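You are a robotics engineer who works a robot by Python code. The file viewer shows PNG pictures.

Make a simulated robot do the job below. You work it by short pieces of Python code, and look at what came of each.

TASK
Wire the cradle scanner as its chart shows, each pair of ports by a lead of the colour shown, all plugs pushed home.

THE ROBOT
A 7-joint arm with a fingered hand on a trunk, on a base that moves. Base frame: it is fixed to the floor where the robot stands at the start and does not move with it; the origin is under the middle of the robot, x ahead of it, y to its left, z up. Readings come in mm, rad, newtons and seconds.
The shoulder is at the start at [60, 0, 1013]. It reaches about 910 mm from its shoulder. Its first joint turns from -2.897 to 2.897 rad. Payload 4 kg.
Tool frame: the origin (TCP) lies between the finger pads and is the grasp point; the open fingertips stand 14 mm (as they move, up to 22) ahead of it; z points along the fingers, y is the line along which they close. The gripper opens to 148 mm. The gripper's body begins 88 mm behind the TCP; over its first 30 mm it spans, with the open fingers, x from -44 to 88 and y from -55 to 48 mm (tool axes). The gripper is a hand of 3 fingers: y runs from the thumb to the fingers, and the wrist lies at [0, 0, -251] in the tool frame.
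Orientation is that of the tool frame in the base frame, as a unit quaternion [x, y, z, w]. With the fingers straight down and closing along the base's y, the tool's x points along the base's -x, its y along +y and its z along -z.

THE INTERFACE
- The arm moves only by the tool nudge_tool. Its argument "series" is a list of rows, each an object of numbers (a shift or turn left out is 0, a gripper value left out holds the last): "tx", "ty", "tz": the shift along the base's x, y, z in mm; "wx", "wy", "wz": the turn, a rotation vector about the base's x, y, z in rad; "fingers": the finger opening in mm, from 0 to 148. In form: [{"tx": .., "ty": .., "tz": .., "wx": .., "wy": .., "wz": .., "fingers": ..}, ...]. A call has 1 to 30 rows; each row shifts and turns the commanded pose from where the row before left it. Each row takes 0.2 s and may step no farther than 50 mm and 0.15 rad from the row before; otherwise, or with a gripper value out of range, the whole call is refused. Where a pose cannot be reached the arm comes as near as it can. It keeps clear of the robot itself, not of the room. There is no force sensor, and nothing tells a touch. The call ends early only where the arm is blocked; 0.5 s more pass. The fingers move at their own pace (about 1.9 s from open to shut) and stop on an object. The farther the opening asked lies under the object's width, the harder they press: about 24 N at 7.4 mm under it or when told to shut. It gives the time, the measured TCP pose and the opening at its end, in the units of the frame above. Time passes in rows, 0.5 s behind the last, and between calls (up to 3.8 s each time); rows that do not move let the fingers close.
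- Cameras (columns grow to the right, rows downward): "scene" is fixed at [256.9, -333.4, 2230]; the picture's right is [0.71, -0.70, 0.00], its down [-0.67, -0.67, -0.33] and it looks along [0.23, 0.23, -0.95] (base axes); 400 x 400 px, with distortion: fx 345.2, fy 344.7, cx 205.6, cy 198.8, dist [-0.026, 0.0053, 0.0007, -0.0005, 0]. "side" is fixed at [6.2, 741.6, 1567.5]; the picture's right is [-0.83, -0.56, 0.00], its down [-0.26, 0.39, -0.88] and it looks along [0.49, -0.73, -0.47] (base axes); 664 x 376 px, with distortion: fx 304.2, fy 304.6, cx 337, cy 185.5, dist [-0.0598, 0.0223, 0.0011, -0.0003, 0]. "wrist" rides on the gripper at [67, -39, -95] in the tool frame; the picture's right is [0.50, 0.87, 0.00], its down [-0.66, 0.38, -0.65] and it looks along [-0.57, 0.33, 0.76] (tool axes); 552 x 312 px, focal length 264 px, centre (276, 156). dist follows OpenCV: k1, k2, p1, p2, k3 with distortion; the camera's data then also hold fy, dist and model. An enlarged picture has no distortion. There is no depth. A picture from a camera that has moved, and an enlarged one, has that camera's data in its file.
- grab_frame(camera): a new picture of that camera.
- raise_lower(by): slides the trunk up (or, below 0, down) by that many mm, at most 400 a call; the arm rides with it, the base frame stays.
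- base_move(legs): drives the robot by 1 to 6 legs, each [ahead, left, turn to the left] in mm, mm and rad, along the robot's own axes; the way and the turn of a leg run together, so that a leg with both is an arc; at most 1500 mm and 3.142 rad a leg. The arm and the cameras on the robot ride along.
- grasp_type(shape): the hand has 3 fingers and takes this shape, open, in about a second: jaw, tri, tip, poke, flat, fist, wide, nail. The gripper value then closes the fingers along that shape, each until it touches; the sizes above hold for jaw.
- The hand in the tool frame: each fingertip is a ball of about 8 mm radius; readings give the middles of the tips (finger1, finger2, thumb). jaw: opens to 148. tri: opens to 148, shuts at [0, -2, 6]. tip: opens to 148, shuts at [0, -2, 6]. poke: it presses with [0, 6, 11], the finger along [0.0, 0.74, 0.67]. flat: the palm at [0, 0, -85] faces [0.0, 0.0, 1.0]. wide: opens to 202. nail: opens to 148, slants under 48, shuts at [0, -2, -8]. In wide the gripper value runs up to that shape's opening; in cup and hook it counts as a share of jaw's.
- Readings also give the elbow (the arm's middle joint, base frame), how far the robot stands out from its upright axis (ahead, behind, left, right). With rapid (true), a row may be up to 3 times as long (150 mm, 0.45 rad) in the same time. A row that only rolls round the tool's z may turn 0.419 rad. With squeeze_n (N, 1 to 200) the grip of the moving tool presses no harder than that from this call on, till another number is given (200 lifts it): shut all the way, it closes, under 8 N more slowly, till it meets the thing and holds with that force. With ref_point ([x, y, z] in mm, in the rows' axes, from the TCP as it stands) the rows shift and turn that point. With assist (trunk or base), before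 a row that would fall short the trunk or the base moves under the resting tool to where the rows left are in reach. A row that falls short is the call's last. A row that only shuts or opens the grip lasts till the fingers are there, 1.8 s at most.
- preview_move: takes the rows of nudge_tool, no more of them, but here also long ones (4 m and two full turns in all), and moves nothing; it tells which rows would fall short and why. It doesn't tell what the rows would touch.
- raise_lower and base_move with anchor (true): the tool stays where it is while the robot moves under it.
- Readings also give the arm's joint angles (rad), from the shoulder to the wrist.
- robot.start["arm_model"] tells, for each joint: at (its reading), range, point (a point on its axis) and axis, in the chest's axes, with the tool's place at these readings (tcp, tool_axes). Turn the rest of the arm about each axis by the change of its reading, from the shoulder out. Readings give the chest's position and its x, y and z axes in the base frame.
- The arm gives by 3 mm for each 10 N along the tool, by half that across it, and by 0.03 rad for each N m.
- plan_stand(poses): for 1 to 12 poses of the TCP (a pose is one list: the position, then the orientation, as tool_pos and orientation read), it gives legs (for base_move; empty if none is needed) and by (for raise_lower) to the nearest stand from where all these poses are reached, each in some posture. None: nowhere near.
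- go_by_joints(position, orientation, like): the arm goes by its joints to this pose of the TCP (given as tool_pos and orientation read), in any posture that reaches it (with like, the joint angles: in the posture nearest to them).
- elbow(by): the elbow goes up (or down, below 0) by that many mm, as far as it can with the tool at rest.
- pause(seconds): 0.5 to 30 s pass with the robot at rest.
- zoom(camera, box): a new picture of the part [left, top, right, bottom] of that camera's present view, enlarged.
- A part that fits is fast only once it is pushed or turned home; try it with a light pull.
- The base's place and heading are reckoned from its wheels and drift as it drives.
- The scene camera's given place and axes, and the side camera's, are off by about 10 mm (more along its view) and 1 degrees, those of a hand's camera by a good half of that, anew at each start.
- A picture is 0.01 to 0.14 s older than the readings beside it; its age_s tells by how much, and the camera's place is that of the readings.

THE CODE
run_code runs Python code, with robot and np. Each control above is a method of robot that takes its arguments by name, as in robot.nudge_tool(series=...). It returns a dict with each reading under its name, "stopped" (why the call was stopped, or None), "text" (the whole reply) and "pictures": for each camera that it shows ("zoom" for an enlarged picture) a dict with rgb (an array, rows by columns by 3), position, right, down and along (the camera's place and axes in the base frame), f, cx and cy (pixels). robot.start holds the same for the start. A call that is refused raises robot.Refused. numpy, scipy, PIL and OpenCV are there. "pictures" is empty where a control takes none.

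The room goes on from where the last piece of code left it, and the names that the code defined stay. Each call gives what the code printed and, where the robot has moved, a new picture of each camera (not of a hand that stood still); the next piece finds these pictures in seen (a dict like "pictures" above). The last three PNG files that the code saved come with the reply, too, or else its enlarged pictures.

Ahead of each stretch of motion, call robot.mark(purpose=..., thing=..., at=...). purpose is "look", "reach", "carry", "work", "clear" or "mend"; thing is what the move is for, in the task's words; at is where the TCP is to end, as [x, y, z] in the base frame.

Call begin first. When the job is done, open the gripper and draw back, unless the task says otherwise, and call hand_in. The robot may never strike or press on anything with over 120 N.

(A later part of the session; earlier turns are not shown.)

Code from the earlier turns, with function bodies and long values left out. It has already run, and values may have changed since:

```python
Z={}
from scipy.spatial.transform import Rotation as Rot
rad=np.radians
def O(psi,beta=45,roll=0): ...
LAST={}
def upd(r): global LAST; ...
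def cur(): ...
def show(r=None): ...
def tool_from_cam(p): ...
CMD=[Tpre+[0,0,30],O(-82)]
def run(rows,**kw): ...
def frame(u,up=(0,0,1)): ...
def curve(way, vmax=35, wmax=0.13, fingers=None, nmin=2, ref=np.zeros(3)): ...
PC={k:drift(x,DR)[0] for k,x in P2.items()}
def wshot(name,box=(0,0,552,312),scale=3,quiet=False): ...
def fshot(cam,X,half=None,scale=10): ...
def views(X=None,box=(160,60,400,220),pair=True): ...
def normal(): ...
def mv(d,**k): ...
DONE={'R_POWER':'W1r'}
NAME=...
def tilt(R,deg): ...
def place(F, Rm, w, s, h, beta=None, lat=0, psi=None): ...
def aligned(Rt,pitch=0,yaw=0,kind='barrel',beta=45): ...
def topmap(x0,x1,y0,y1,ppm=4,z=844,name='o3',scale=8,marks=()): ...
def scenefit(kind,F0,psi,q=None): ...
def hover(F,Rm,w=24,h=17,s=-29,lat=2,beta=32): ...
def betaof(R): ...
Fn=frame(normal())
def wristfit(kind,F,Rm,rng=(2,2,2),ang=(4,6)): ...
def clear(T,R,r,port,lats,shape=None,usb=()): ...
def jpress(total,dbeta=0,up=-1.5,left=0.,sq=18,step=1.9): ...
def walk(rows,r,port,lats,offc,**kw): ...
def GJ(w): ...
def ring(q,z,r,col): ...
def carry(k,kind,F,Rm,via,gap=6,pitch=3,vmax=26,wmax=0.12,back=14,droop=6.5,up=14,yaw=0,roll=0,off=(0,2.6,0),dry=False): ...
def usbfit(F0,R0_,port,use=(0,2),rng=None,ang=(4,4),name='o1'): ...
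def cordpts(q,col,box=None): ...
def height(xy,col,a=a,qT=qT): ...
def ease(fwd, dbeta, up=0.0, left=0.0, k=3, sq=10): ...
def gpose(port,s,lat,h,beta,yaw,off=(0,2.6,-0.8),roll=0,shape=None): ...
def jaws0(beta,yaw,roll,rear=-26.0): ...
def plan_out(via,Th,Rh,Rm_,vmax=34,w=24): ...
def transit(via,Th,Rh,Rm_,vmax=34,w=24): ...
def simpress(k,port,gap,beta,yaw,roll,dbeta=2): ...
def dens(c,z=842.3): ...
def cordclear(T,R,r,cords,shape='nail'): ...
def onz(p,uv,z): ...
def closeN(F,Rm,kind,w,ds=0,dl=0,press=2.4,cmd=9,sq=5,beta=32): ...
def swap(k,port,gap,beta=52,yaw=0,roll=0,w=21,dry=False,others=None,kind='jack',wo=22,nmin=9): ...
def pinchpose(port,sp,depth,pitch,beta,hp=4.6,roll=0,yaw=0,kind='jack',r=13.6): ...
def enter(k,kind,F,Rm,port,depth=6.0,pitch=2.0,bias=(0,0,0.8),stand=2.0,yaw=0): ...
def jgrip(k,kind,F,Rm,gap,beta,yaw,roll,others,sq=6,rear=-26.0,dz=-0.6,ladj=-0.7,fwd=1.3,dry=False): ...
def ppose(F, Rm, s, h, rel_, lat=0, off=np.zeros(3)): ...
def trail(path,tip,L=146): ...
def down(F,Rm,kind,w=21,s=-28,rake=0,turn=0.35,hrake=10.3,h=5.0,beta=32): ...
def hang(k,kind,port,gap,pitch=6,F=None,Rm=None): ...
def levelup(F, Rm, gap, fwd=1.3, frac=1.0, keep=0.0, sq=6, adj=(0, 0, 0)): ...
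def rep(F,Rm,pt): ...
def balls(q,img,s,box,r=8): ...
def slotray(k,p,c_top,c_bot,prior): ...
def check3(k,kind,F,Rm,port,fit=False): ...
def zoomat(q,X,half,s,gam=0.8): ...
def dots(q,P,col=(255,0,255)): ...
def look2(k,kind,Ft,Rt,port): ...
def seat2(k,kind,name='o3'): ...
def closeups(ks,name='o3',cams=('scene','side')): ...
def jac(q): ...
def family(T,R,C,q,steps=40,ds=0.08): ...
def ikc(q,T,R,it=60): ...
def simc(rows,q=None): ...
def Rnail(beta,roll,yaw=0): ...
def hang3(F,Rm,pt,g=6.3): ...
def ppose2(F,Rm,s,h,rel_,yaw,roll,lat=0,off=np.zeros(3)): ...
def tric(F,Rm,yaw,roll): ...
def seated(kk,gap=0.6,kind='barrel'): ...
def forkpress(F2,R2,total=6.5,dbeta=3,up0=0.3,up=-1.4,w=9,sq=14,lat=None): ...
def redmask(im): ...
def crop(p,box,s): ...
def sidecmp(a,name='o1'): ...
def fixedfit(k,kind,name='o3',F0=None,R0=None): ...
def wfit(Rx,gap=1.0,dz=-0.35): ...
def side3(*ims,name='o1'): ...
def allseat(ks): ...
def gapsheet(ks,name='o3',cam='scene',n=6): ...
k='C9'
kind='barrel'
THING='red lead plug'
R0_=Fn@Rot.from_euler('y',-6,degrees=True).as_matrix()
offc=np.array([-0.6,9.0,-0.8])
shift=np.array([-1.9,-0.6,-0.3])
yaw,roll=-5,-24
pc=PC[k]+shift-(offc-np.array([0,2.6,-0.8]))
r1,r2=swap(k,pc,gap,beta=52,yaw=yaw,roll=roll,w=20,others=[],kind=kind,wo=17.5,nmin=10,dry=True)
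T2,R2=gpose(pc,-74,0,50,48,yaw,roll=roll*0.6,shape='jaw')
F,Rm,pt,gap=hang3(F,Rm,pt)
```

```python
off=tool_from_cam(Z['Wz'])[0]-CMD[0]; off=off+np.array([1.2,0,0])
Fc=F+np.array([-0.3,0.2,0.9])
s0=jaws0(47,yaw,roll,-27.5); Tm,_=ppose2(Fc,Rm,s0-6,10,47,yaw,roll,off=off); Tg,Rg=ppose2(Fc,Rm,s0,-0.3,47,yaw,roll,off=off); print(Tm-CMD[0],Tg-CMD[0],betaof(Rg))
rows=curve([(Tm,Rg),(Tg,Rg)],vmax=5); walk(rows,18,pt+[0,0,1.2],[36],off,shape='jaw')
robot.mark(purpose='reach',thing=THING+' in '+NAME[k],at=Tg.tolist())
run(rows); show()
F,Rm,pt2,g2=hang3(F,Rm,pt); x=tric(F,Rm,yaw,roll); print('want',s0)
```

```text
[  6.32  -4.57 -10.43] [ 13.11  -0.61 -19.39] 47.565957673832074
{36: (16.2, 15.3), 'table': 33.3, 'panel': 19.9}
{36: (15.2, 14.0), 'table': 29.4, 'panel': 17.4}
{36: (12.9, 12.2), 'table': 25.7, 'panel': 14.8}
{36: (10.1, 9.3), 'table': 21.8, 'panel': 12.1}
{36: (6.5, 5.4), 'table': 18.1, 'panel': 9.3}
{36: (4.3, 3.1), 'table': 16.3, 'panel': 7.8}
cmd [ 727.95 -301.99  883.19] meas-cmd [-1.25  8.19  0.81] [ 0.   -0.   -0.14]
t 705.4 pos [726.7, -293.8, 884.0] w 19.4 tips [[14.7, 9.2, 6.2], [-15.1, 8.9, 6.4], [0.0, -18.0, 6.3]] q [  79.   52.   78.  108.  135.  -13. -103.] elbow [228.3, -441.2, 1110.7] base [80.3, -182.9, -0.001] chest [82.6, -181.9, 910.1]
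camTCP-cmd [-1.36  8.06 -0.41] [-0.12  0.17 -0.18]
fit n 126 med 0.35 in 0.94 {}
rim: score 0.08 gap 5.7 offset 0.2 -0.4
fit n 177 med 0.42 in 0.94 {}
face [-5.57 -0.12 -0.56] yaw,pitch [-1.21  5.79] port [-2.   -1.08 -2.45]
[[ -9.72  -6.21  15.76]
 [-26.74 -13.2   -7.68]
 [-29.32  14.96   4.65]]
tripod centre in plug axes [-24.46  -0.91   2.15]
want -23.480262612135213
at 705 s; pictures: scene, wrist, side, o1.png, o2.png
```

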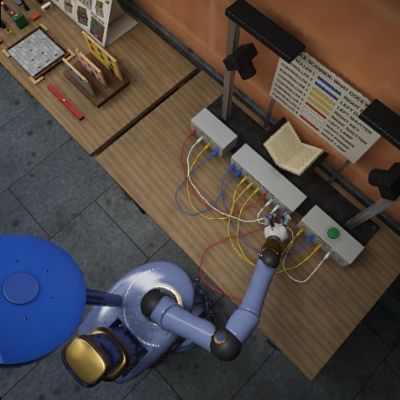

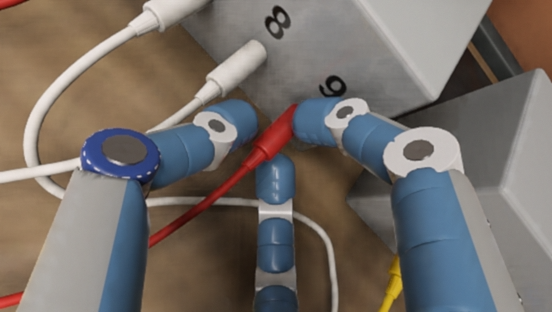

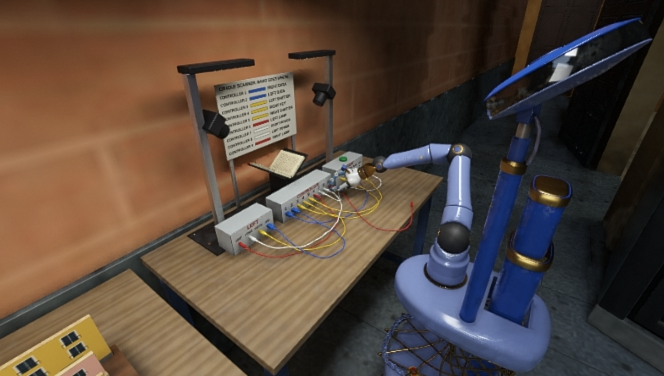

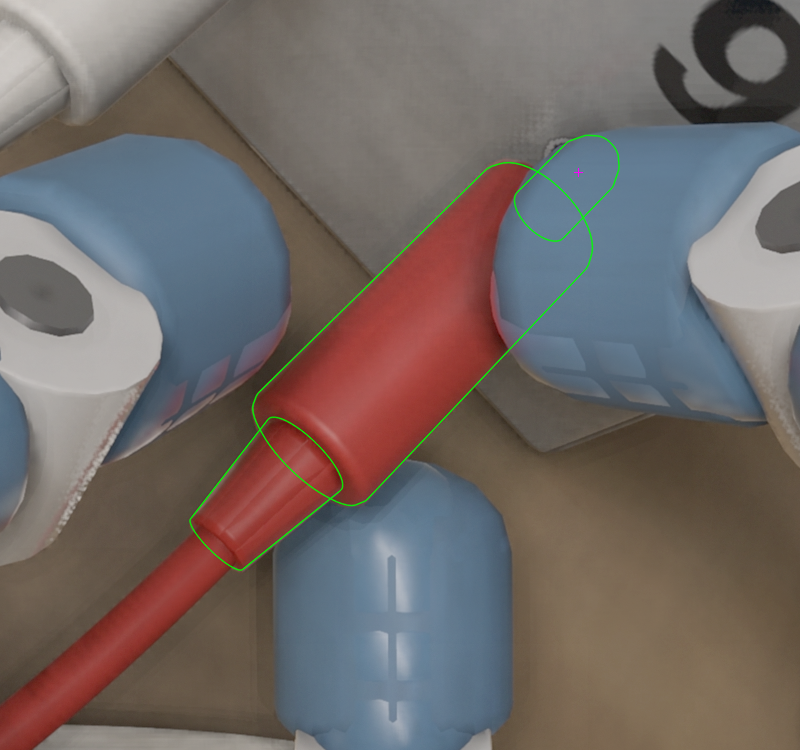

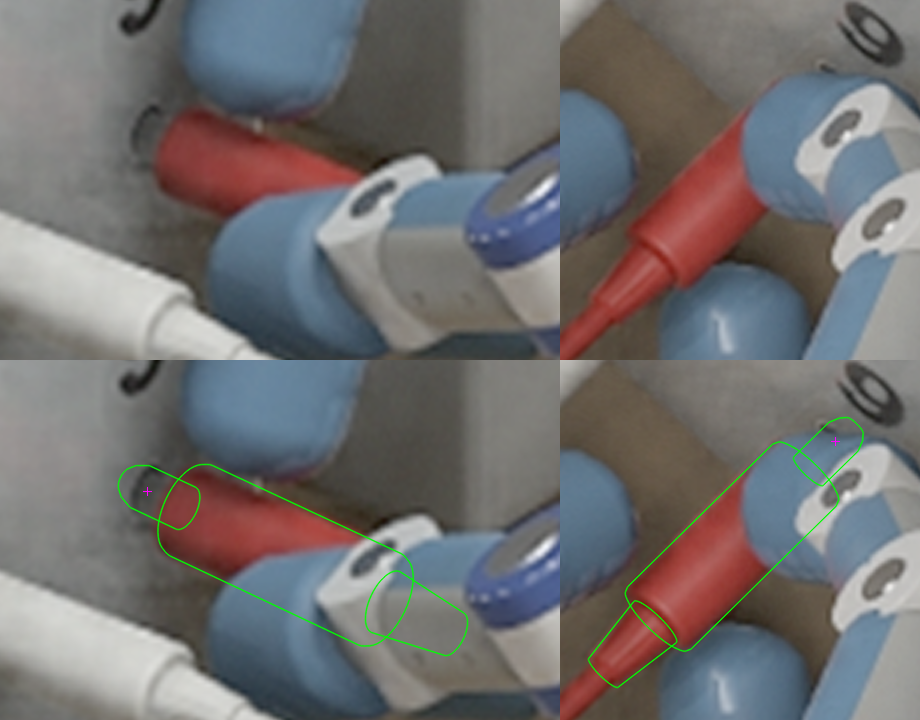

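```python
robot.mark(purpose='work',thing='press the '+THING+' home in '+NAME[k],at=(CMD[0]+normal()*12).tolist())
run([mv((0.6,0.6,-1.3))])
Z['Wz']['position']=Z['Wz']['position']+Fn@np.array([0.6,0.6,-1.3])
levelup(F+np.array([0,0,1.5]),Rm,5.4,fwd=1.3,frac=0.7,keep=0.3)
p=wshot('Wz',(160,60,400,220),6)
Rx=Fn@Rot.from_euler('y',-2,degrees=True).as_matrix(); Fx,Rx=fixedfit(k,kind,F0=PC[k]-normal()*4.6,R0=Rx); Fw,Rw=wfit(Rx,5.5)
```

```text
cmd [ 728.56 -301.4   881.89] meas-cmd [-0.56  8.3   0.21] [-0.07  0.09 -0.04]
cmd [ 729.89 -301.9   884.16] meas-cmd [-1.09  7.9  -0.26] [ 0.06 -0.04 -0.54]
t 707.5 pos [728.8, -294.0, 883.9] w 12.1 tips [[13.4, 7.2, 6.4], [-11.6, 6.8, 6.3], [0.5, -12.9, 5.9]] q [  78.   52.   78.  105.  139.  -17. -106.] elbow [229.7, -439.4, 1114.9] base [80.2, -182.9, -0.001] chest [82.3, -182.0, 910.5]
camTCP-cmd [-0.79  7.72  1.89] [ 0.13  0.09 -0.49]
fit n 76 med 0.45 in 0.96 {}
C9 face [-5.33 -0.11 -0.14] yaw,pitch [ 1.17 -2.08]
fit n 92 med 0.62 in 0.64 {}
wrist [-5.76 -1.21 -0.41] [ 0.15 -1.21]
[[-11.86  -4.54  13.17]
 [-25.02 -10.02  -7.38]
 [-26.89  10.74   2.62]]
at 708 s; pictures: scene, wrist, side, o3.png, o2.png
```

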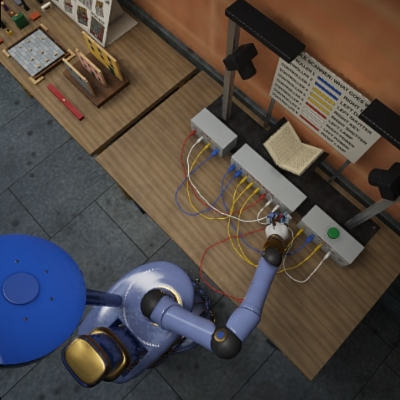

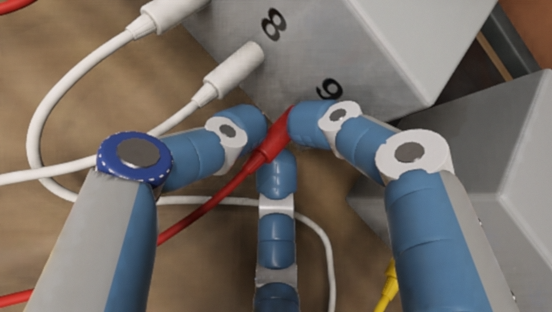

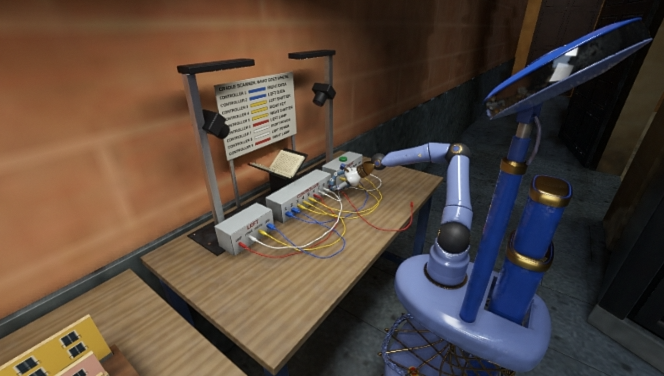

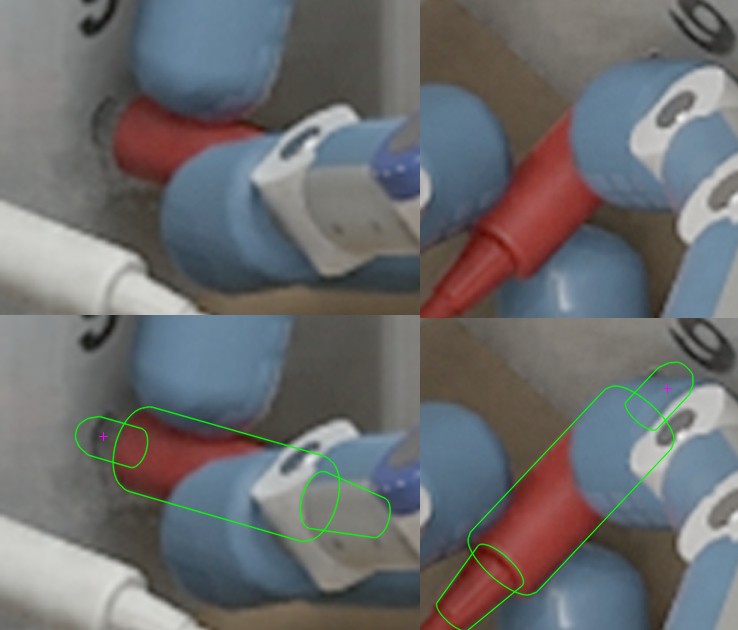

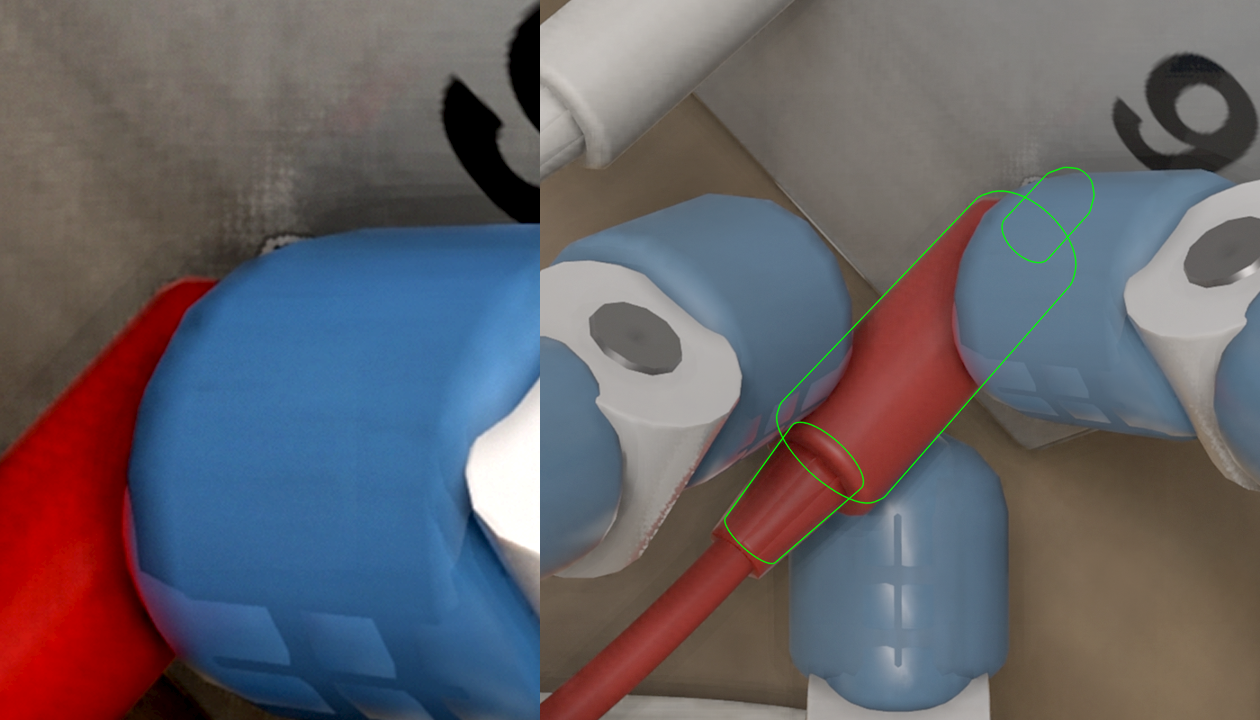

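```python
run([mv((0.5,0.3,-0.9))],squeeze_n=12)
jpress(11.3,dbeta=2.5,up=-2.6,left=2.2,sq=18,step=2.2)
p=wshot('Wz',(160,60,400,220),6); Fx,Rx=fixedfit(k,kind); Fw,Rw=wfit(Rx,0.5)
a0=fshot('side',PC[k]-normal()*30,half=(25,18),scale=12); side3(a0)
```

```text
cmd [ 730.4  -301.61  883.26] meas-cmd [-1.3   7.71  0.74] [ 0.16 -0.28 -0.64]
cmd [ 741.39 -299.58  880.66] meas-cmd [-4.89  4.88  3.94] [-0.12 -0.52 -0.43]
t 709.7 pos [736.5, -294.7, 884.6] w 12.6 tips [[11.2, 6.7, 4.4], [-10.7, 5.1, 5.1], [0.6, -11.4, 4.8]] q [  77.   52.   77.  106.  137.  -14. -106.] elbow [235.6, -440.0, 1109.3] base [80.2, -182.9, -0.001] chest [79.6, -183.0, 911.1]
camTCP-cmd [-4.48  5.35  5.27] [-0.12 -0.42 -0.44]
fit n 82 med 0.51 in 0.91 {}
C9 face [ 0.5  -0.34 -0.35] yaw,pitch [-0.92  6.3 ]
fit n 87 med 0.48 in 0.85 {}
wrist [ 0.19 -1.52 -0.38] [0.93 5.99]
[[-11.56  -4.65  14.56]
 [-24.35  -8.    -2.98]
 [-24.39   9.74   6.27]]
at 710 s; pictures: scene, wrist, side, o3.png, o2.png, o1.png
```

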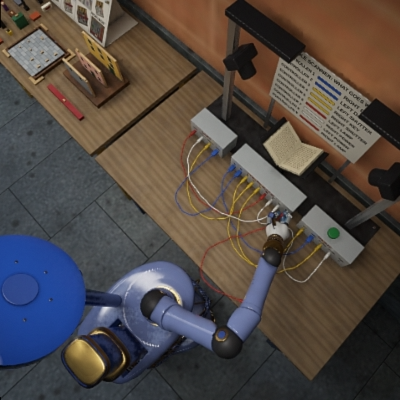

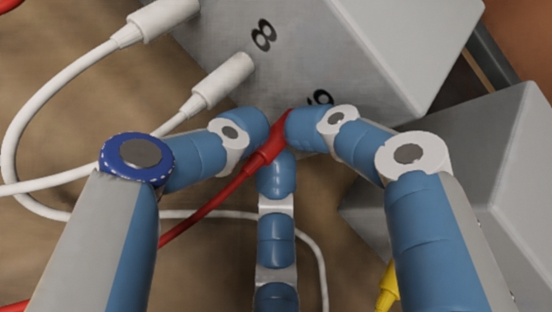

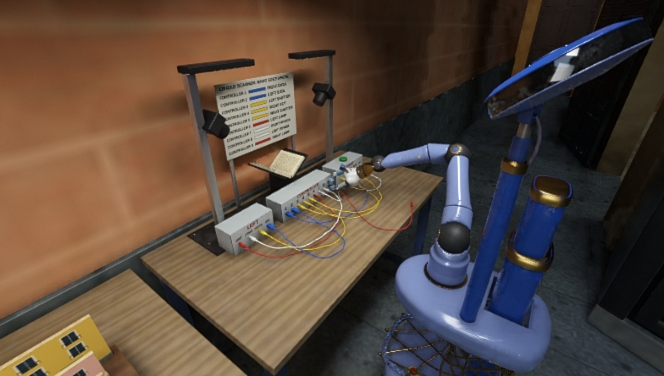

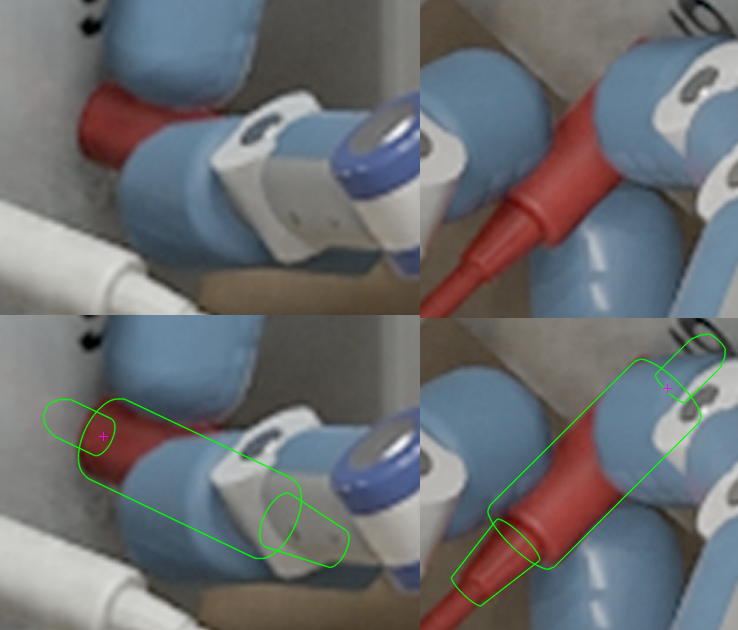

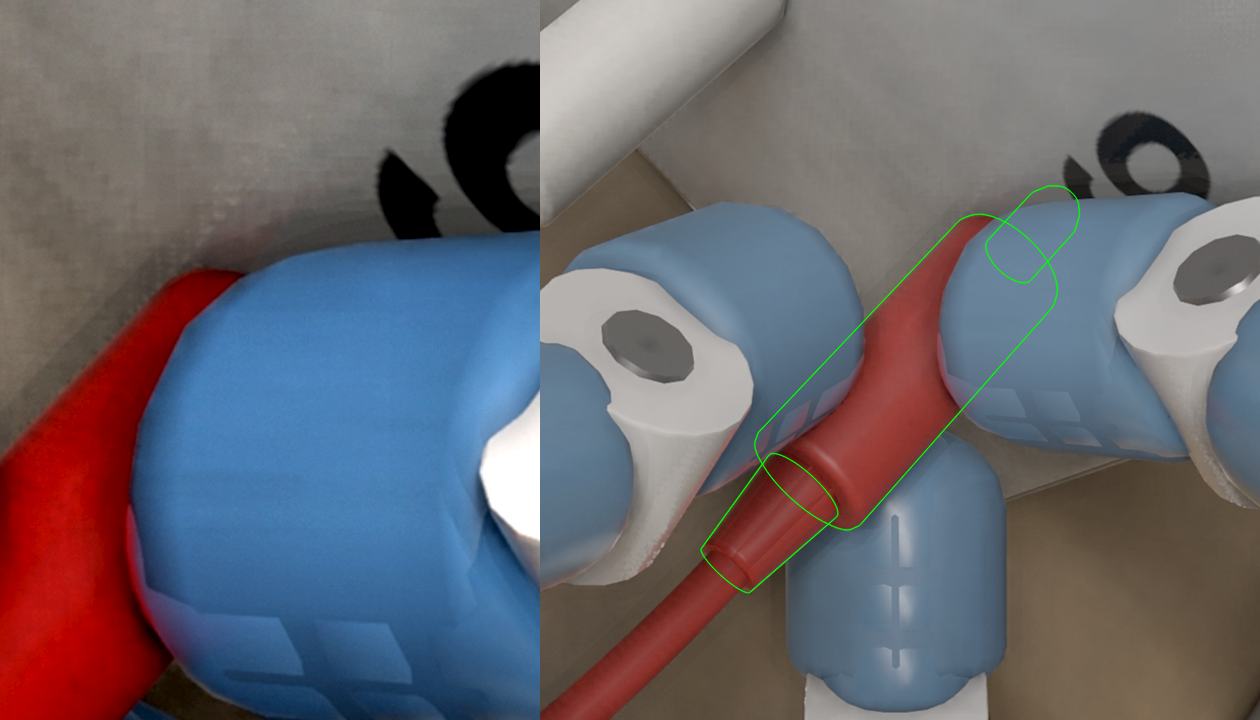

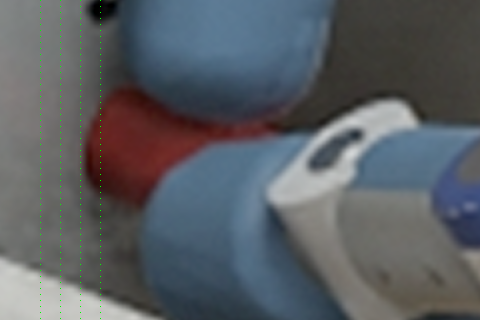

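```python
run([mv((0.9,0.3,0.4))],squeeze_n=19)
a1=fshot('side',PC[k]-normal()*30,half=(25,18),scale=12)
d=np.array([734.3,-301.1,882.6])-CMD[0]
robot.mark(purpose='work',thing='light pull on the red lead plug in '+NAME[k],at=(CMD[0]+d).tolist())
run([dict(tx=float(d[0]*f),ty=float(d[1]*f),tz=float(d[2]*f)) for f in(0.35,0.4,0.25)]); show()
a2=fshot('side',PC[k]-normal()*30,half=(25,18),scale=12)
p=wshot('Wz',(160,60,400,220),6); seat2(k,kind); Fw,Rw=wfit(Fn.copy(),0); side3(a0,a1,a2)
```

```text
cmd [ 742.29 -299.3   881.06] meas-cmd [-5.49  4.6   3.74] [-0.07 -0.51 -0.53]
cmd [ 734.3 -301.1  882.6] meas-cmd [0.1 7.3 2.6] [-0.05 -0.6  -0.54]
t 711.1 pos [734.4, -293.8, 885.2] w 13.0 tips [[11.2, 6.7, 4.4], [-10.4, 7.1, 4.7], [0.6, -11.4, 4.8]] q [  78.   52.   77.  107.  137.  -13. -106.] elbow [234.1, -440.8, 1113.8] base [80.5, -182.9, -0.001] chest [81.5, -182.3, 911.3]
camTCP-cmd [0.54 6.69 3.34] [-0.13 -0.53 -0.63]
fit n 53 med 0.54 in 0.94 {}
C9 side face [-0.15  0.01 -0.02] yaw,pitch [-6.69  0.71]
fit n 29 med 0.06 in 0.97 {}
C9 scene face [-0.69 -0.63 -0.03] yaw,pitch [-0.13 -0.37]
fit n 84 med 0.4 in 0.87 {}
wrist [-1.34 -1.45 -0.36] [0.75 0.56]
[[-13.43  -5.    13.42]
 [-23.85 -10.25  -4.76]
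 [-25.39   9.38   3.92]]
at 711 s; pictures: scene, wrist, side, o3.png, o2.png, o1.png
```

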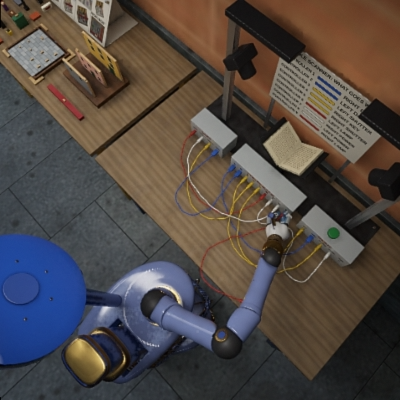

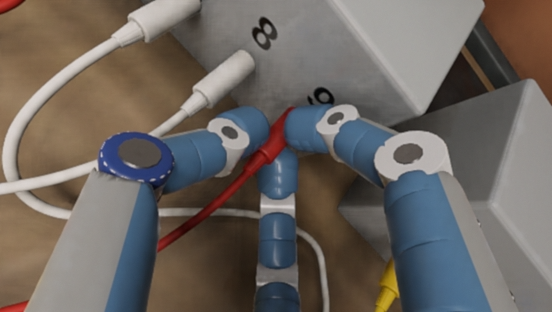

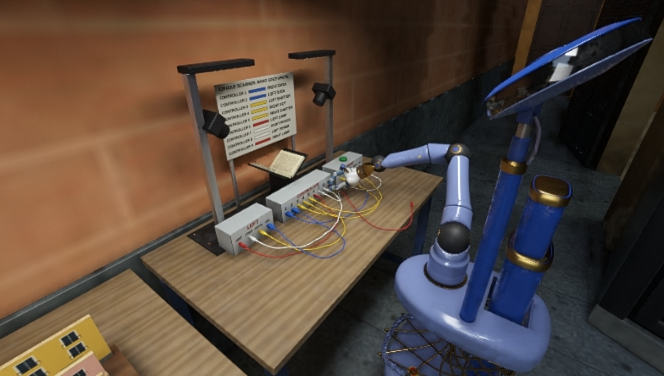

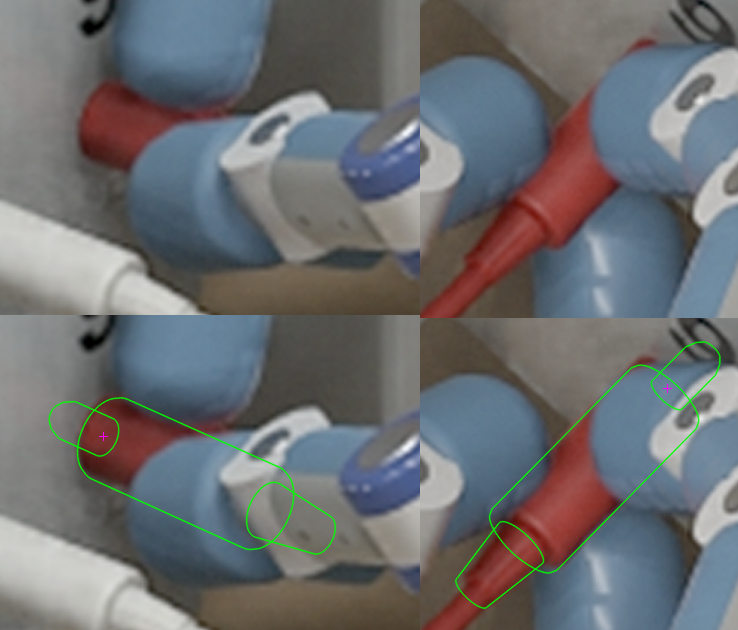

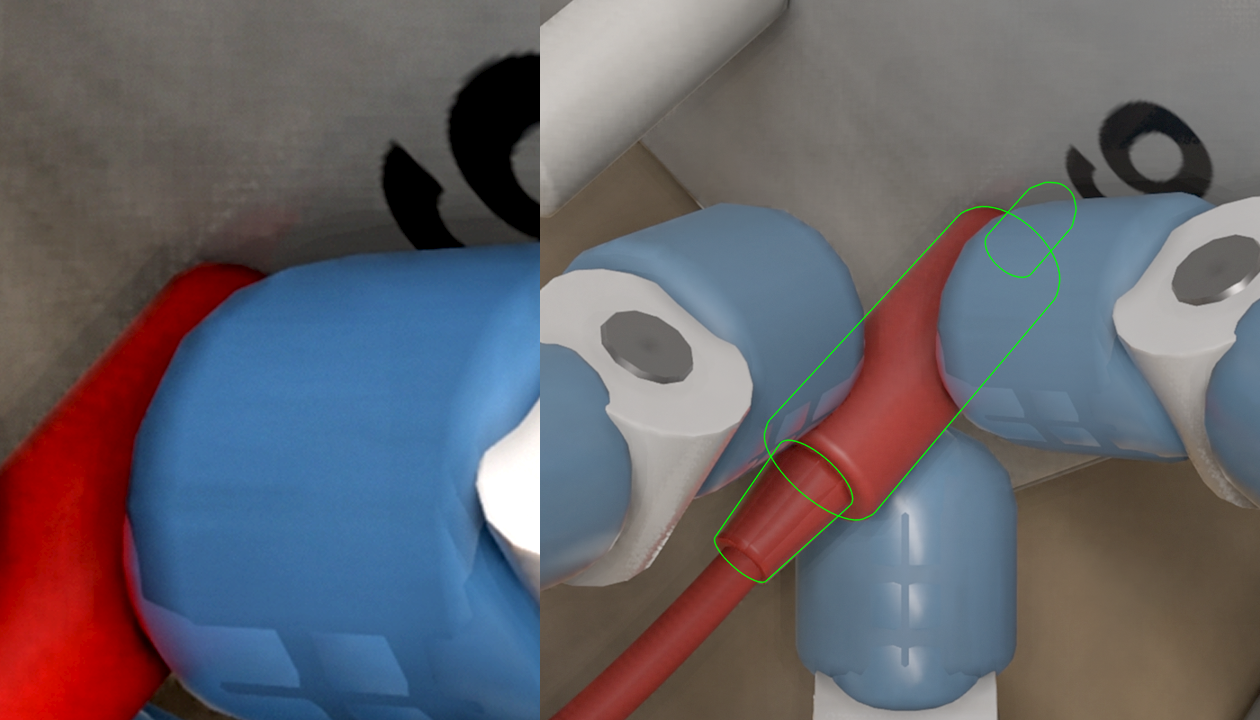

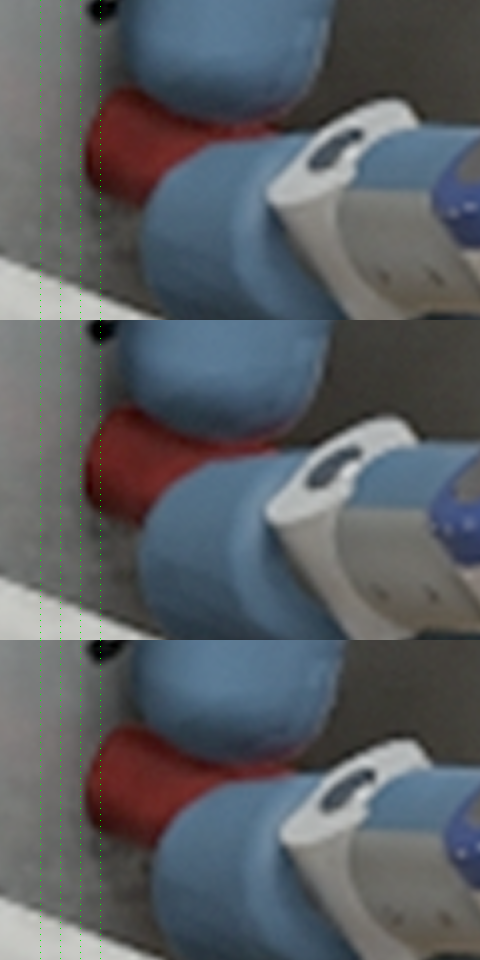

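```python
DONE['C9']='R2l'
T0,R0=CMD[0].copy(),CMD[1].copy(); zt=R0[:,2]; upv=np.array([0,np.sin(rad(roll)),np.cos(rad(roll))])
T1=np.array([668,-305,955.]); R1=O(-4,42,-8)
rowsA=curve([(T0-zt*14+Fn@upv*6,R0),(T1,R1)],vmax=18,wmax=0.1); print(simc(rowsA).round(0)[::2])
robot.mark(purpose='clear',thing='red lead plug in '+NAME['C9'],at=T1.tolist())
run([dict(fingers=20)]+rowsA); show()
allseat(['C7','C8','C9']); gapsheet(['C6','C7','C8','C9'],n=4,name='o2')
topmap(300,520,-520,-150,3)
print(np.degrees(robot.start['arm_model']['range']).round(0).tolist())
```

```text
[[  80.   54.   80.  106.  137.  -17. -108.    0.  227. -449. 1102.]
 [  82.   46.   81.  108.  138.  -19. -105.    0.  212. -419. 1143.]
 [  83.   34.   81.  110.  138.  -21. -101.    0.  202. -369. 1187.]
 [  83.   24.   81.  110.  137.  -25.  -98.    0.  195. -318. 1217.]
 [  82.   17.   81.  111.  136.  -28.  -96.    0.  191. -281. 1231.]]
cmd [ 668. -305.  955.] meas-cmd [ 0.2  8.4 -0.5] [-0.08 -0.2  -0.09]
t 714.1 pos [668.2, -296.6, 954.5] w 18.4 tips [[14.3, 8.9, 5.9], [-14.7, 9.2, 6.1], [0.2, -18.3, 6.2]] q [ 81.  16.  80. 111. 137. -28. -95.] elbow [190.8, -272.2, 1232.9] base [80.3, -182.9, -0.001] chest [81.6, -182.1, 911.2]
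C7 W1l scene 0.15 (yaw -0.2) side 0.50 (yaw -1.6)
C8 W2r scene -0.64 (yaw 0.7) side -0.07 (yaw -2.8)
C9 R2l scene 0.04 (yaw 0.0) side -0.04 (yaw -2.7)
[[-164.0, 164.0], [-84.0, 118.0], [-147.0, 147.0], [2.0, 147.0], [-164.0, 164.0], [-115.0, 115.0], [-172.0, 172.0]]
at 714 s; pictures: scene, wrist, side, o2.png, o3.png
```

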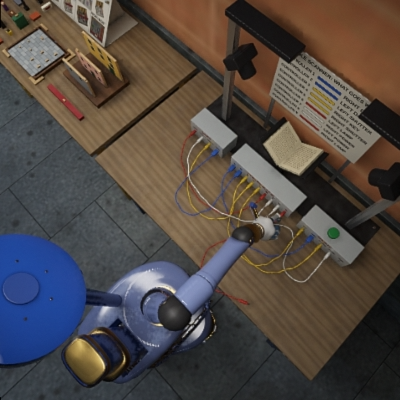

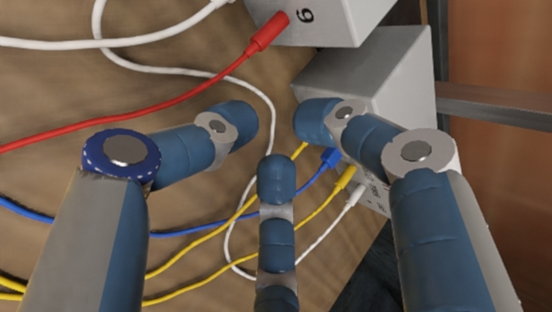

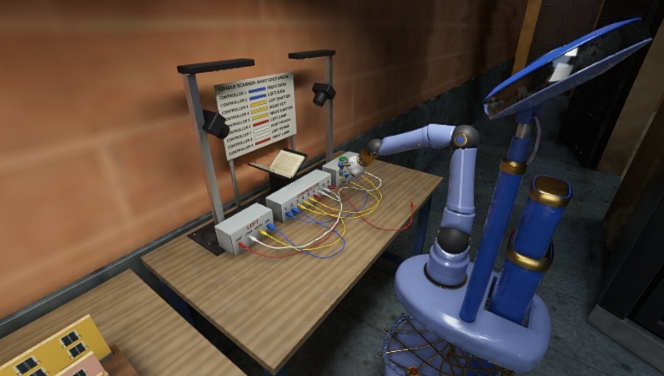

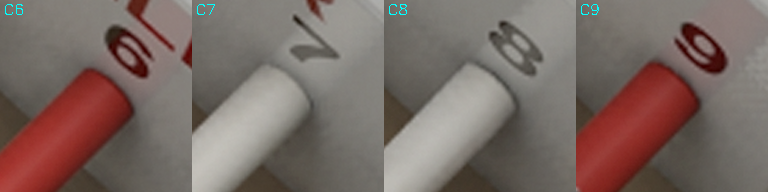

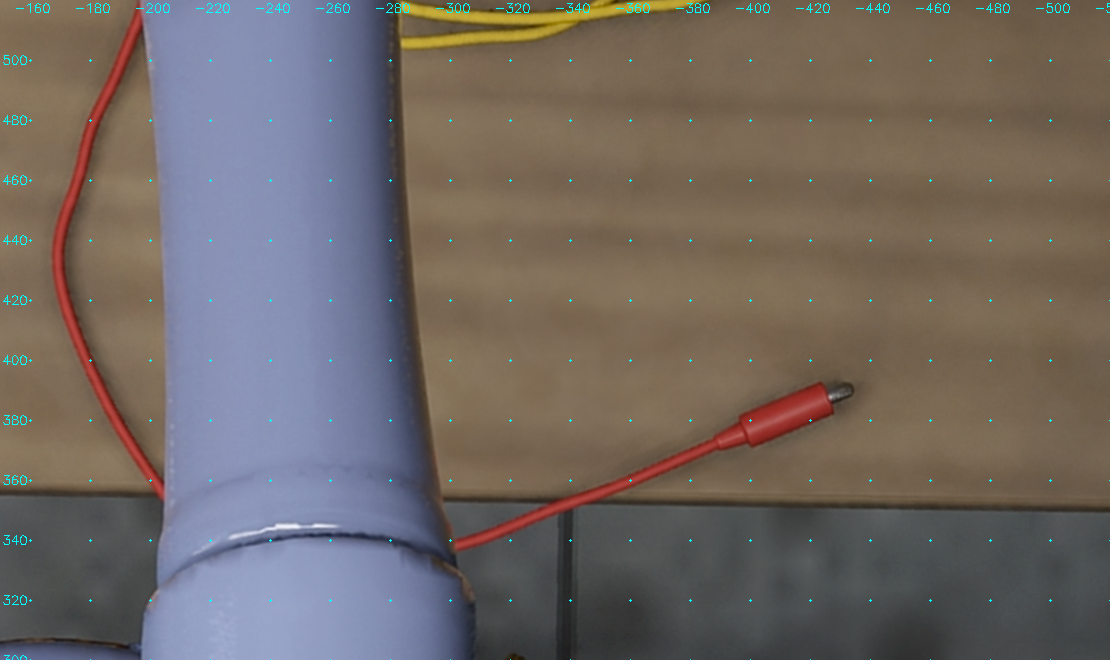

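```python
Fs,Rs=scenefit('barrel',np.array([387,-426]),-68)
def simseq(T,R,q,C,poses,vmax=30,wmax=0.1):
    keep=CMD[0],CMD[1]; CMD[0],CMD[1]=T.copy(),R.copy(); rows=curve(poses,vmax=vmax,wmax=wmax); CMD[0],CMD[1]=keep; out=[]
    for w in rows:
        T=T+[w.get('tx',0),w.get('ty',0),w.get('tz',0)]; R=Rot.from_rotvec([w.get('wx',0),w.get('wy',0),w.get('wz',0)]).as_matrix()@R
        q,e_,el=ikc(q,T-C,R); out.append(np.r_[np.degrees(q),e_*300,el+C])
    return T,R,q,np.array(out)
Th,Rh=hover(Fs,Rs,w=22,lat=0,h=17,s=-30); Th=Th-np.array([0,8,0]); pl=PC['R_LAMP']
Ftx=np.array([13.3,6.3,11.0]); Rtx=frame(np.array([0.74,0.41,0.54])/np.linalg.norm([0.74,0.41,0.54]))
for dy,anch in ((0,0),(-150,1),(-250,1),(-330,1),(-420,1),(-150,0),(-250,0),(-330,0),(-420,0)):
  for rollx in (0,-10):
    C=np.array(LAST['chest position']); q=np.array(LAST['joint angles']); T,R=CMD[0].copy(),CMD[1].copy()
    if anch:
        for f in np.linspace(0,1,12)[1:]: q,e_,el=ikc(q,T-(C+[0,dy*f,0]),R)
    else: T=T+[0,dy,0]
    C=C+[0,dy,0]; res=[]
    T,R,q,o=simseq(T,R,q,C,[((T+Th)/2+[0,0,50],O(-36,36)),(Th+[0,0,18],Rh),(Th,Rh)]); res.append(o)
    Rg=Rot.from_rotvec(-normal()*rad(rollx)).as_matrix()@aligned(Rtx,3,0,'barrel'); Tg=pl-normal()*15-Rg@Ftx
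    T,R,q,o=simseq(T,R,q,C,[(np.array([470,-500,890.]),O(-45,33)),(np.array([620,-585,925.]),O(-8,35,rollx/2)),(Tg,Rg)]); res.append(o)
    T,R,q,o=simseq(T,R,q,C,[(Tg+[12,0,0],tilt(Rg,10))],vmax=3,wmax=0.03); res.append(o)
    T2,R2=gpose(pl,-74,0,50,48,0,roll=rollx*0.6,shape='jaw'); Ta,Ra=gpose(pl,-28,0,-2,52,0,roll=rollx,shape='jaw'); Tb,Rb=gpose(pl,-19,0,-2,50,0,roll=rollx,shape='jaw')
    T,R,q,o=simseq(T,R,q,C,[(T2,R2),(Ta,Ra),(Tb,Rb)],vmax=10,wmax=0.05); res.append(o)
    allo=np.vstack(res); print(dy,'anchor' if anch else 'ride',rollx,'maxerr',allo[:,7].max().round(1),'maxstep',[np.abs(np.diff(o[:,:7],axis=0)).max().round(0) for o in res]); print('    ',[o[-1,[0,1,2,3,4,5,6,8,9,10]].round(0).astype(int).tolist() for o in (res[0],res[1],res[3])])
```

```text
fit n 76 med 0.1 in 1.0 {}
F [ 387.56 -425.73  845.6 ] psi -67.4
0 ride 0 maxerr 0.0 maxstep [np.float64(17.0), np.float64(12.0), np.float64(2.0), np.float64(3.0)]
     [[160, 23, 138, 144, 121, -44, -34, 51, -241, 1232], [71, 63, 75, 60, 129, -57, -135, 272, -459, 1056], [80, 66, 79, 73, 128, -39, -135, 230, -482, 1043]]
0 ride -10 maxerr 0.0 maxstep [np.float64(17.0), np.float64(12.0), np.float64(2.0), np.float64(3.0)]
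     [[160, 23, 138, 144, 121, -44, -34, 51, -241, 1232], [69, 68, 78, 50, 135, -65, -139, 288, -462, 1033], [79, 70, 82, 66, 135, -45, -139, 237, -488, 1021]]
-150 anchor 0 maxerr 5.7 maxstep [np.float64(16.0), np.float64(41.0), np.float64(3.0), np.float64(4.0)]
     [[40, -29, 39, 147, 164, -44, -44, 52, -226, 1220], [-113, -40, -122, 88, 146, -36, -122, 262, -532, 1157], [-107, -39, -121, 99, 145, -14, -123, 239, -540, 1160]]
-150 anchor -10 maxerr 5.7 maxstep [np.float64(16.0), np.float64(41.0), np.float64(2.0), np.float64(3.0)]
     [[40, -29, 39, 147, 164, -44, -44, 52, -226, 1220], [-110, -46, -116, 84, 152, -41, -126, 258, -560, 1133], [-103, -47, -113, 95, 152, -20, -128, 230, -574, 1131]]
-250 anchor 0 maxerr 0.0 maxstep [np.float64(10.0), np.float64(41.0), np.float64(3.0), np.float64(6.0)]
     [[25, -24, 51, 142, 163, -55, -19, 51, -358, 1229], [-122, -31, -125, 98, 145, -30, -108, 269, -579, 1189], [-123, -26, -133, 109, 145, -5, -107, 257, -561, 1202]]
-250 anchor -10 maxerr 0.0 maxstep [np.float64(10.0), np.float64(48.0), np.float64(3.0), np.float64(4.0)]
     [[25, -24, 51, 142, 163, -55, -19, 51, -358, 1229], [-115, -37, -118, 96, 152, -33, -114, 263, -616, 1168], [-111, -35, -119, 106, 151, -9, -114, 246, -612, 1178]]
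-330 anchor 0 maxerr 10.4 maxstep [np.float64(7.0), np.float64(56.0), np.float64(3.0), np.float64(30.0)]
     [[30, -15, 72, 133, 162, -63, -3, 93, -444, 1239], [-131, -27, -126, 102, 138, -30, -93, 278, -623, 1201], [-142, -19, -147, 113, 164, -2, -116, 263, -582, 1219]]
-330 anchor -10 maxerr 0.0 maxstep [np.float64(7.0), np.float64(71.0), np.float64(3.0), np.float64(6.0)]
     [[30, -15, 72, 133, 162, -63, -3, 93, -444, 1239], [56, 31, 60, 101, 150, -28, -102, 273, -654, 1189], [53, 25, 49, 112, 149, -3, -99, 262, -625, 1207]]
-420 anchor 0 maxerr 0.0 maxstep [np.float64(7.0), np.float64(12.0), np.float64(4.0), np.float64(23.0)]
     [[-3, 15, 62, 120, 145, -81, 29, 240, -564, 1233], [16, 20, 24, 103, 152, -26, -92, 286, -627, 1217], [-28, 18, -28, 113, 86, 4, -18, 269, -553, 1221]]
-420 anchor -10 maxerr 0.0 maxstep [np.float64(7.0), np.float64(12.0), np.float64(3.0), np.float64(10.0)]
     [[-3, 15, 62, 120, 145, -81, 29, 240, -564, 1233], [31, 22, 38, 103, 164, -23, -102, 284, -661, 1213], [17, 17, 20, 114, 147, 1, -82, 272, -629, 1223]]
-150 ride 0 maxerr 5.8 maxstep [np.float64(20.0), np.float64(9.0), np.float64(2.0), np.float64(2.0)]
     [[119, 28, 141, 147, 127, -71, 0, 97, -462, 1221], [75, 64, 90, 88, 106, -57, -101, 255, -614, 1061], [82, 66, 90, 99, 93, -40, -93, 222, -631, 1049]]
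-150 ride -10 maxerr 5.8 maxstep [np.float64(20.0), np.float64(9.0), np.float64(2.0), np.float64(2.0)]
     [[119, 28, 141, 147, 127, -71, 0, 97, -462, 1221], [76, 68, 93, 84, 113, -59, -106, 254, -625, 1038], [82, 70, 93, 95, 103, -40, -98, 219, -641, 1026]]
-250 ride 0 maxerr 0.0 maxstep [np.float64(20.0), np.float64(9.0), np.float64(2.0), np.float64(4.0)]
     [[103, 17, 144, 142, 138, -71, 12, 147, -505, 1242], [70, 55, 87, 98, 105, -52, -85, 271, -680, 1102], [76, 54, 85, 109, 86, -35, -68, 244, -687, 1109]]
-250 ride -10 maxerr 0.0 maxstep [np.float64(20.0), np.float64(9.0), np.float64(2.0), np.float64(3.0)]
     [[103, 17, 144, 142, 138, -71, 12, 147, -505, 1242], [72, 60, 90, 96, 112, -51, -90, 265, -699, 1079], [78, 58, 86, 106, 95, -31, -74, 236, -704, 1089]]
-330 ride 0 maxerr 0.0 maxstep [np.float64(19.0), np.float64(9.0), np.float64(3.0), np.float64(7.0)]
     [[95, 5, 145, 133, 148, -71, 15, 162, -511, 1249], [61, 43, 78, 102, 111, -44, -76, 287, -700, 1153], [62, 34, 69, 113, 85, -23, -48, 265, -673, 1183]]
-330 ride -10 maxerr 0.0 maxstep [np.float64(19.0), np.float64(9.0), np.float64(3.0), np.float64(11.0)]
     [[95, 5, 145, 133, 148, -71, 15, 162, -511, 1249], [65, 47, 81, 101, 118, -41, -81, 279, -726, 1135], [63, 32, 65, 112, 100, -11, -56, 258, -669, 1188]]
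-420 ride 0 maxerr 0.0 maxstep [np.float64(21.0), np.float64(30.0), np.float64(5.0), np.float64(13.0)]
     [[91, -9, 147, 120, 157, -73, 14, 163, -520, 1239], [40, 28, 57, 103, 125, -35, -72, 298, -692, 1198], [28, 20, 38, 113, 87, -15, -30, 277, -649, 1218]]
-420 ride -10 maxerr 78.4 maxstep [np.float64(21.0), np.float64(27.0), np.float64(92.0), np.float64(19.0)]
     [[91, -9, 147, 120, 157, -73, 14, 163, -520, 1239], [141, -15, 147, 116, 164, -10, -86, 244, -545, 1229], [152, -19, 147, 114, 97, 15, -23, 273, -554, 1220]]
at 714 s; pictures: none, as the robot has not moved
```

```python
for rollx in (0,-6,-10):
    Rg=Rot.from_rotvec(-normal()*rad(rollx)).as_matrix()@aligned(Rtx,8,0,'barrel'); Tg=pl-normal()*4.5-Rg@Ftx
    Ta,Ra=gpose(pl,-28,0,-3,52,0,off=(0,0,0),roll=rollx,shape='jaw'); Tb,Rb=gpose(pl,-21,0,0,50,0,off=(0,0,0),roll=rollx,shape='jaw')
    print(rollx,'nail',clear(Tg,tilt(Rg,6),17,pl,[45.5],shape='nail')[45.5],'jaw',clear(Ta,Ra,18,pl,[45.5],shape='jaw')[45.5],clear(Tb,Rb,18,pl,[45.5],shape='jaw')[45.5])
for dy in (-400,-440,-480,-520):
  for rollx in (0,-6,-10):
    C=np.array(LAST['chest position']); q=np.array(LAST['joint angles']); T,R=CMD[0].copy(),CMD[1].copy(); em=0
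    for f in np.linspace(0,1,15)[1:]: q,e_,el=ikc(q,T-(C+[-5*f,dy*f,0]),R); em=max(em,e_*300)
    qa=np.degrees(q).round(0).astype(int).tolist()
    C=C+[-5,dy,0]; res=[]
    T,R,q,o=simseq(T,R,q,C,[((T+Th)/2+[0,0,50],O(-36,36)),(Th+[0,0,18],Rh),(Th,Rh)]); res.append(o)
    Rg=Rot.from_rotvec(-normal()*rad(rollx)).as_matrix()@aligned(Rtx,3,0,'barrel'); Tg=pl-normal()*15-Rg@Ftx
    T,R,q,o=simseq(T,R,q,C,[(np.array([470,-500,890.]),O(-45,33)),(np.array([620,-585,925.]),O(-8,35,rollx/2)),(Tg,Rg)]); res.append(o)
    T,R,q,o=simseq(T,R,q,C,[(Tg+[12,0,0],tilt(Rg,12))],vmax=3,wmax=0.03); res.append(o)
    T2,R2=gpose(pl,-74,0,50,48,0,roll=rollx*0.6,shape='jaw'); Ta,Ra=gpose(pl,-28,0,-2,52,0,roll=rollx,shape='jaw'); Tb,Rb=gpose(pl,-19,0,-2,50,0,roll=rollx,shape='jaw')
    T,R,q,o=simseq(T,R,q,C,[(T2,R2),(Ta,Ra),(Tb,Rb)],vmax=10,wmax=0.05); res.append(o)
    allo=np.vstack(res); print(dy,rollx,'anch',qa,round(em,1),'maxerr',allo[:,7].max().round(1),'maxstep',[int(np.abs(np.diff(o[:,:7],axis=0)).max()) for o in res]); print('    ',[o[-1,:7].round(0).astype(int).tolist() for o in res])
```

```text
0 nail (2.9, -6.4) jaw (8.6, -1.1) (5.1, 1.4)
-6 nail (2.8, -2.9) jaw (8.4, 2.0) (5.7, 4.3)
-10 nail (3.3, -0.8) jaw (8.7, 3.9) (6.5, 6.2)
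-400 0 anch [-2, 34, 59, 86, 107, -71, -44] 0.0 maxerr 0.0 maxstep [7, 18, 5, 29]
     [[2, 11, 63, 122, 145, -78, 25], [28, 23, 37, 102, 144, -28, -88], [10, 18, 13, 111, 122, -7, -62], [-16, 18, -17, 113, 81, 3, -17]]
-400 -6 anch [-2, 34, 59, 86, 107, -71, -44] 0.0 maxerr 0.0 maxstep [7, 11, 2, 9]
     [[2, 11, 63, 122, 145, -78, 25], [26, 21, 31, 102, 164, -24, -104], [19, 19, 21, 111, 159, -4, -98], [14, 18, 15, 113, 147, 0, -85]]
-400 -10 anch [-2, 34, 59, 86, 107, -71, -44] 0.0 maxerr 0.0 maxstep [7, 12, 2, 8]
     [[2, 11, 63, 122, 145, -78, 25], [35, 23, 40, 102, 164, -24, -104], [32, 21, 34, 111, 161, -4, -102], [27, 19, 28, 113, 154, 0, -92]]
-440 0 anch [-9, 38, 57, 78, 105, -75, -44] 0.0 maxerr 0.0 maxstep [6, 11, 6, 21]
     [[-8, 18, 59, 116, 143, -83, 31], [18, 22, 31, 101, 144, -28, -83], [-1, 18, 7, 110, 117, -10, -53], [-8, 17, -2, 112, 100, -6, -34]]
-440 -6 anch [-9, 38, 57, 78, 105, -75, -44] 0.0 maxerr 0.0 maxstep [6, 10, 5, 21]
     [[-8, 18, 59, 116, 143, -83, 31], [25, 23, 36, 102, 151, -26, -89], [7, 18, 14, 111, 137, -5, -71], [-4, 17, 0, 113, 103, 0, -35]]
-440 -10 anch [-9, 38, 57, 78, 105, -75, -44] 0.0 maxerr 0.0 maxstep [6, 10, 3, 12]
     [[-8, 18, 59, 116, 143, -83, 31], [29, 23, 40, 102, 157, -24, -93], [18, 19, 24, 111, 148, -4, -84], [6, 17, 11, 113, 132, 1, -63]]
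-480 0 anch [-17, 43, 55, 69, 103, -79, -45] 0.0 maxerr 0.0 maxstep [6, 11, 6, 8]
     [[-17, 25, 57, 108, 141, -88, 35], [20, 25, 41, 100, 131, -34, -70], [8, 21, 26, 108, 103, -19, -39], [8, 20, 24, 111, 93, -17, -29]]
-480 -6 anch [-17, 43, 55, 69, 103, -79, -45] 0.0 maxerr 0.0 maxstep [6, 10, 7, 12]
     [[-17, 25, 57, 108, 141, -88, 35], [26, 26, 45, 101, 136, -30, -73], [9, 20, 22, 109, 110, -11, -42], [5, 19, 17, 111, 91, -9, -23]]
-480 -10 anch [-17, 43, 55, 69, 103, -79, -45] 0.0 maxerr 0.0 maxstep [6, 10, 6, 20]
     [[-17, 25, 57, 108, 141, -88, 35], [30, 26, 48, 101, 140, -27, -76], [10, 20, 21, 110, 119, -6, -50], [-2, 18, 8, 112, 81, -3, -9]]
-520 0 anch [-26, 48, 53, 58, 101, -83, -47] 0.0 maxerr 0.0 maxstep [7, 10, 4, 6]
     [[-23, 31, 56, 100, 139, -93, 38], [22, 31, 53, 97, 119, -42, -59], [16, 26, 43, 106, 96, -30, -33], [16, 25, 42, 108, 90, -29, -27]]
-520 -6 anch [-26, 48, 53, 58, 101, -83, -47] 0.0 maxerr 0.0 maxstep [7, 10, 5, 7]
     [[-23, 31, 56, 100, 139, -93, 38], [27, 31, 56, 99, 122, -37, -60], [19, 25, 42, 108, 97, -23, -31], [18, 24, 40, 109, 88, -22, -22]]
-520 -10 anch [-26, 48, 53, 58, 101, -83, -47] 0.0 maxerr 0.0 maxstep [7, 10, 6, 8]
     [[-23, 31, 56, 100, 139, -93, 38], [30, 32, 58, 100, 124, -34, -61], [20, 24, 41, 108, 97, -17, -30], [18, 23, 38, 110, 86, -17, -17]]
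at 714 s; pictures: none, as the robot has not moved
```

```python
k='R_LAMP'; kind='barrel'; THING='red lead plug'
robot.mark(purpose='reach',thing='red lead plug (other end)',at=place(Fs,Rs,22,-29,5.0)[0].tolist() if False else (Th-[0,-8,12]).tolist())
r=upd(robot.base_move(legs=[[-6,-520,0]],anchor=True)); print(r['text'][:900]); show()
print(CMD[0],cur()[0]-CMD[0])
```

```text
clock: 725.2
tool_pos: [669.2, -306.5, 953.7]
orientation: [0.902, 0.232, 0.324, 0.168]
width: 18.4
shape: jaw
fingertips: [[14.3, 8.9, 5.9], [-14.7, 9.2, 6.1], [0.2, -18.3, 6.2]]
joint angles: [-0.492, 0.866, 0.901, 0.953, 1.761, -1.452, -0.843]
elbow: [363.6, -560.6, 1112.0]
trunk travel left (down, up): [-346.0, 244.0]
robot x, y, heading: [75.8, -713.4, -0.009]
stands out: [625.0, 324.0, 523.0, 302.0]
chest position: [74.4, -711.8, 911.3]
chest axes: [[1.0, -0.0055, -0.0001], [0.0055, 1.0, -0.0003], [0.0001, 0.0003, 1.0]]
t 725.2 pos [669.2, -306.5, 953.7] w 18.4 tips [[14.3, 8.9, 5.9], [-14.7, 9.2, 6.1], [0.2, -18.3, 6.2]] q [-28.  50.  52.  55. 101. -83. -48.] elbow [363.6, -560.6, 1112.0] base [75.8, -713.4, -0.009] chest [74.4, -711.8, 911.3]
[ 668. -305.  955.] [ 1.2 -1.5 -1.3]
at 725 s; pictures: scene, wrist, side
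```

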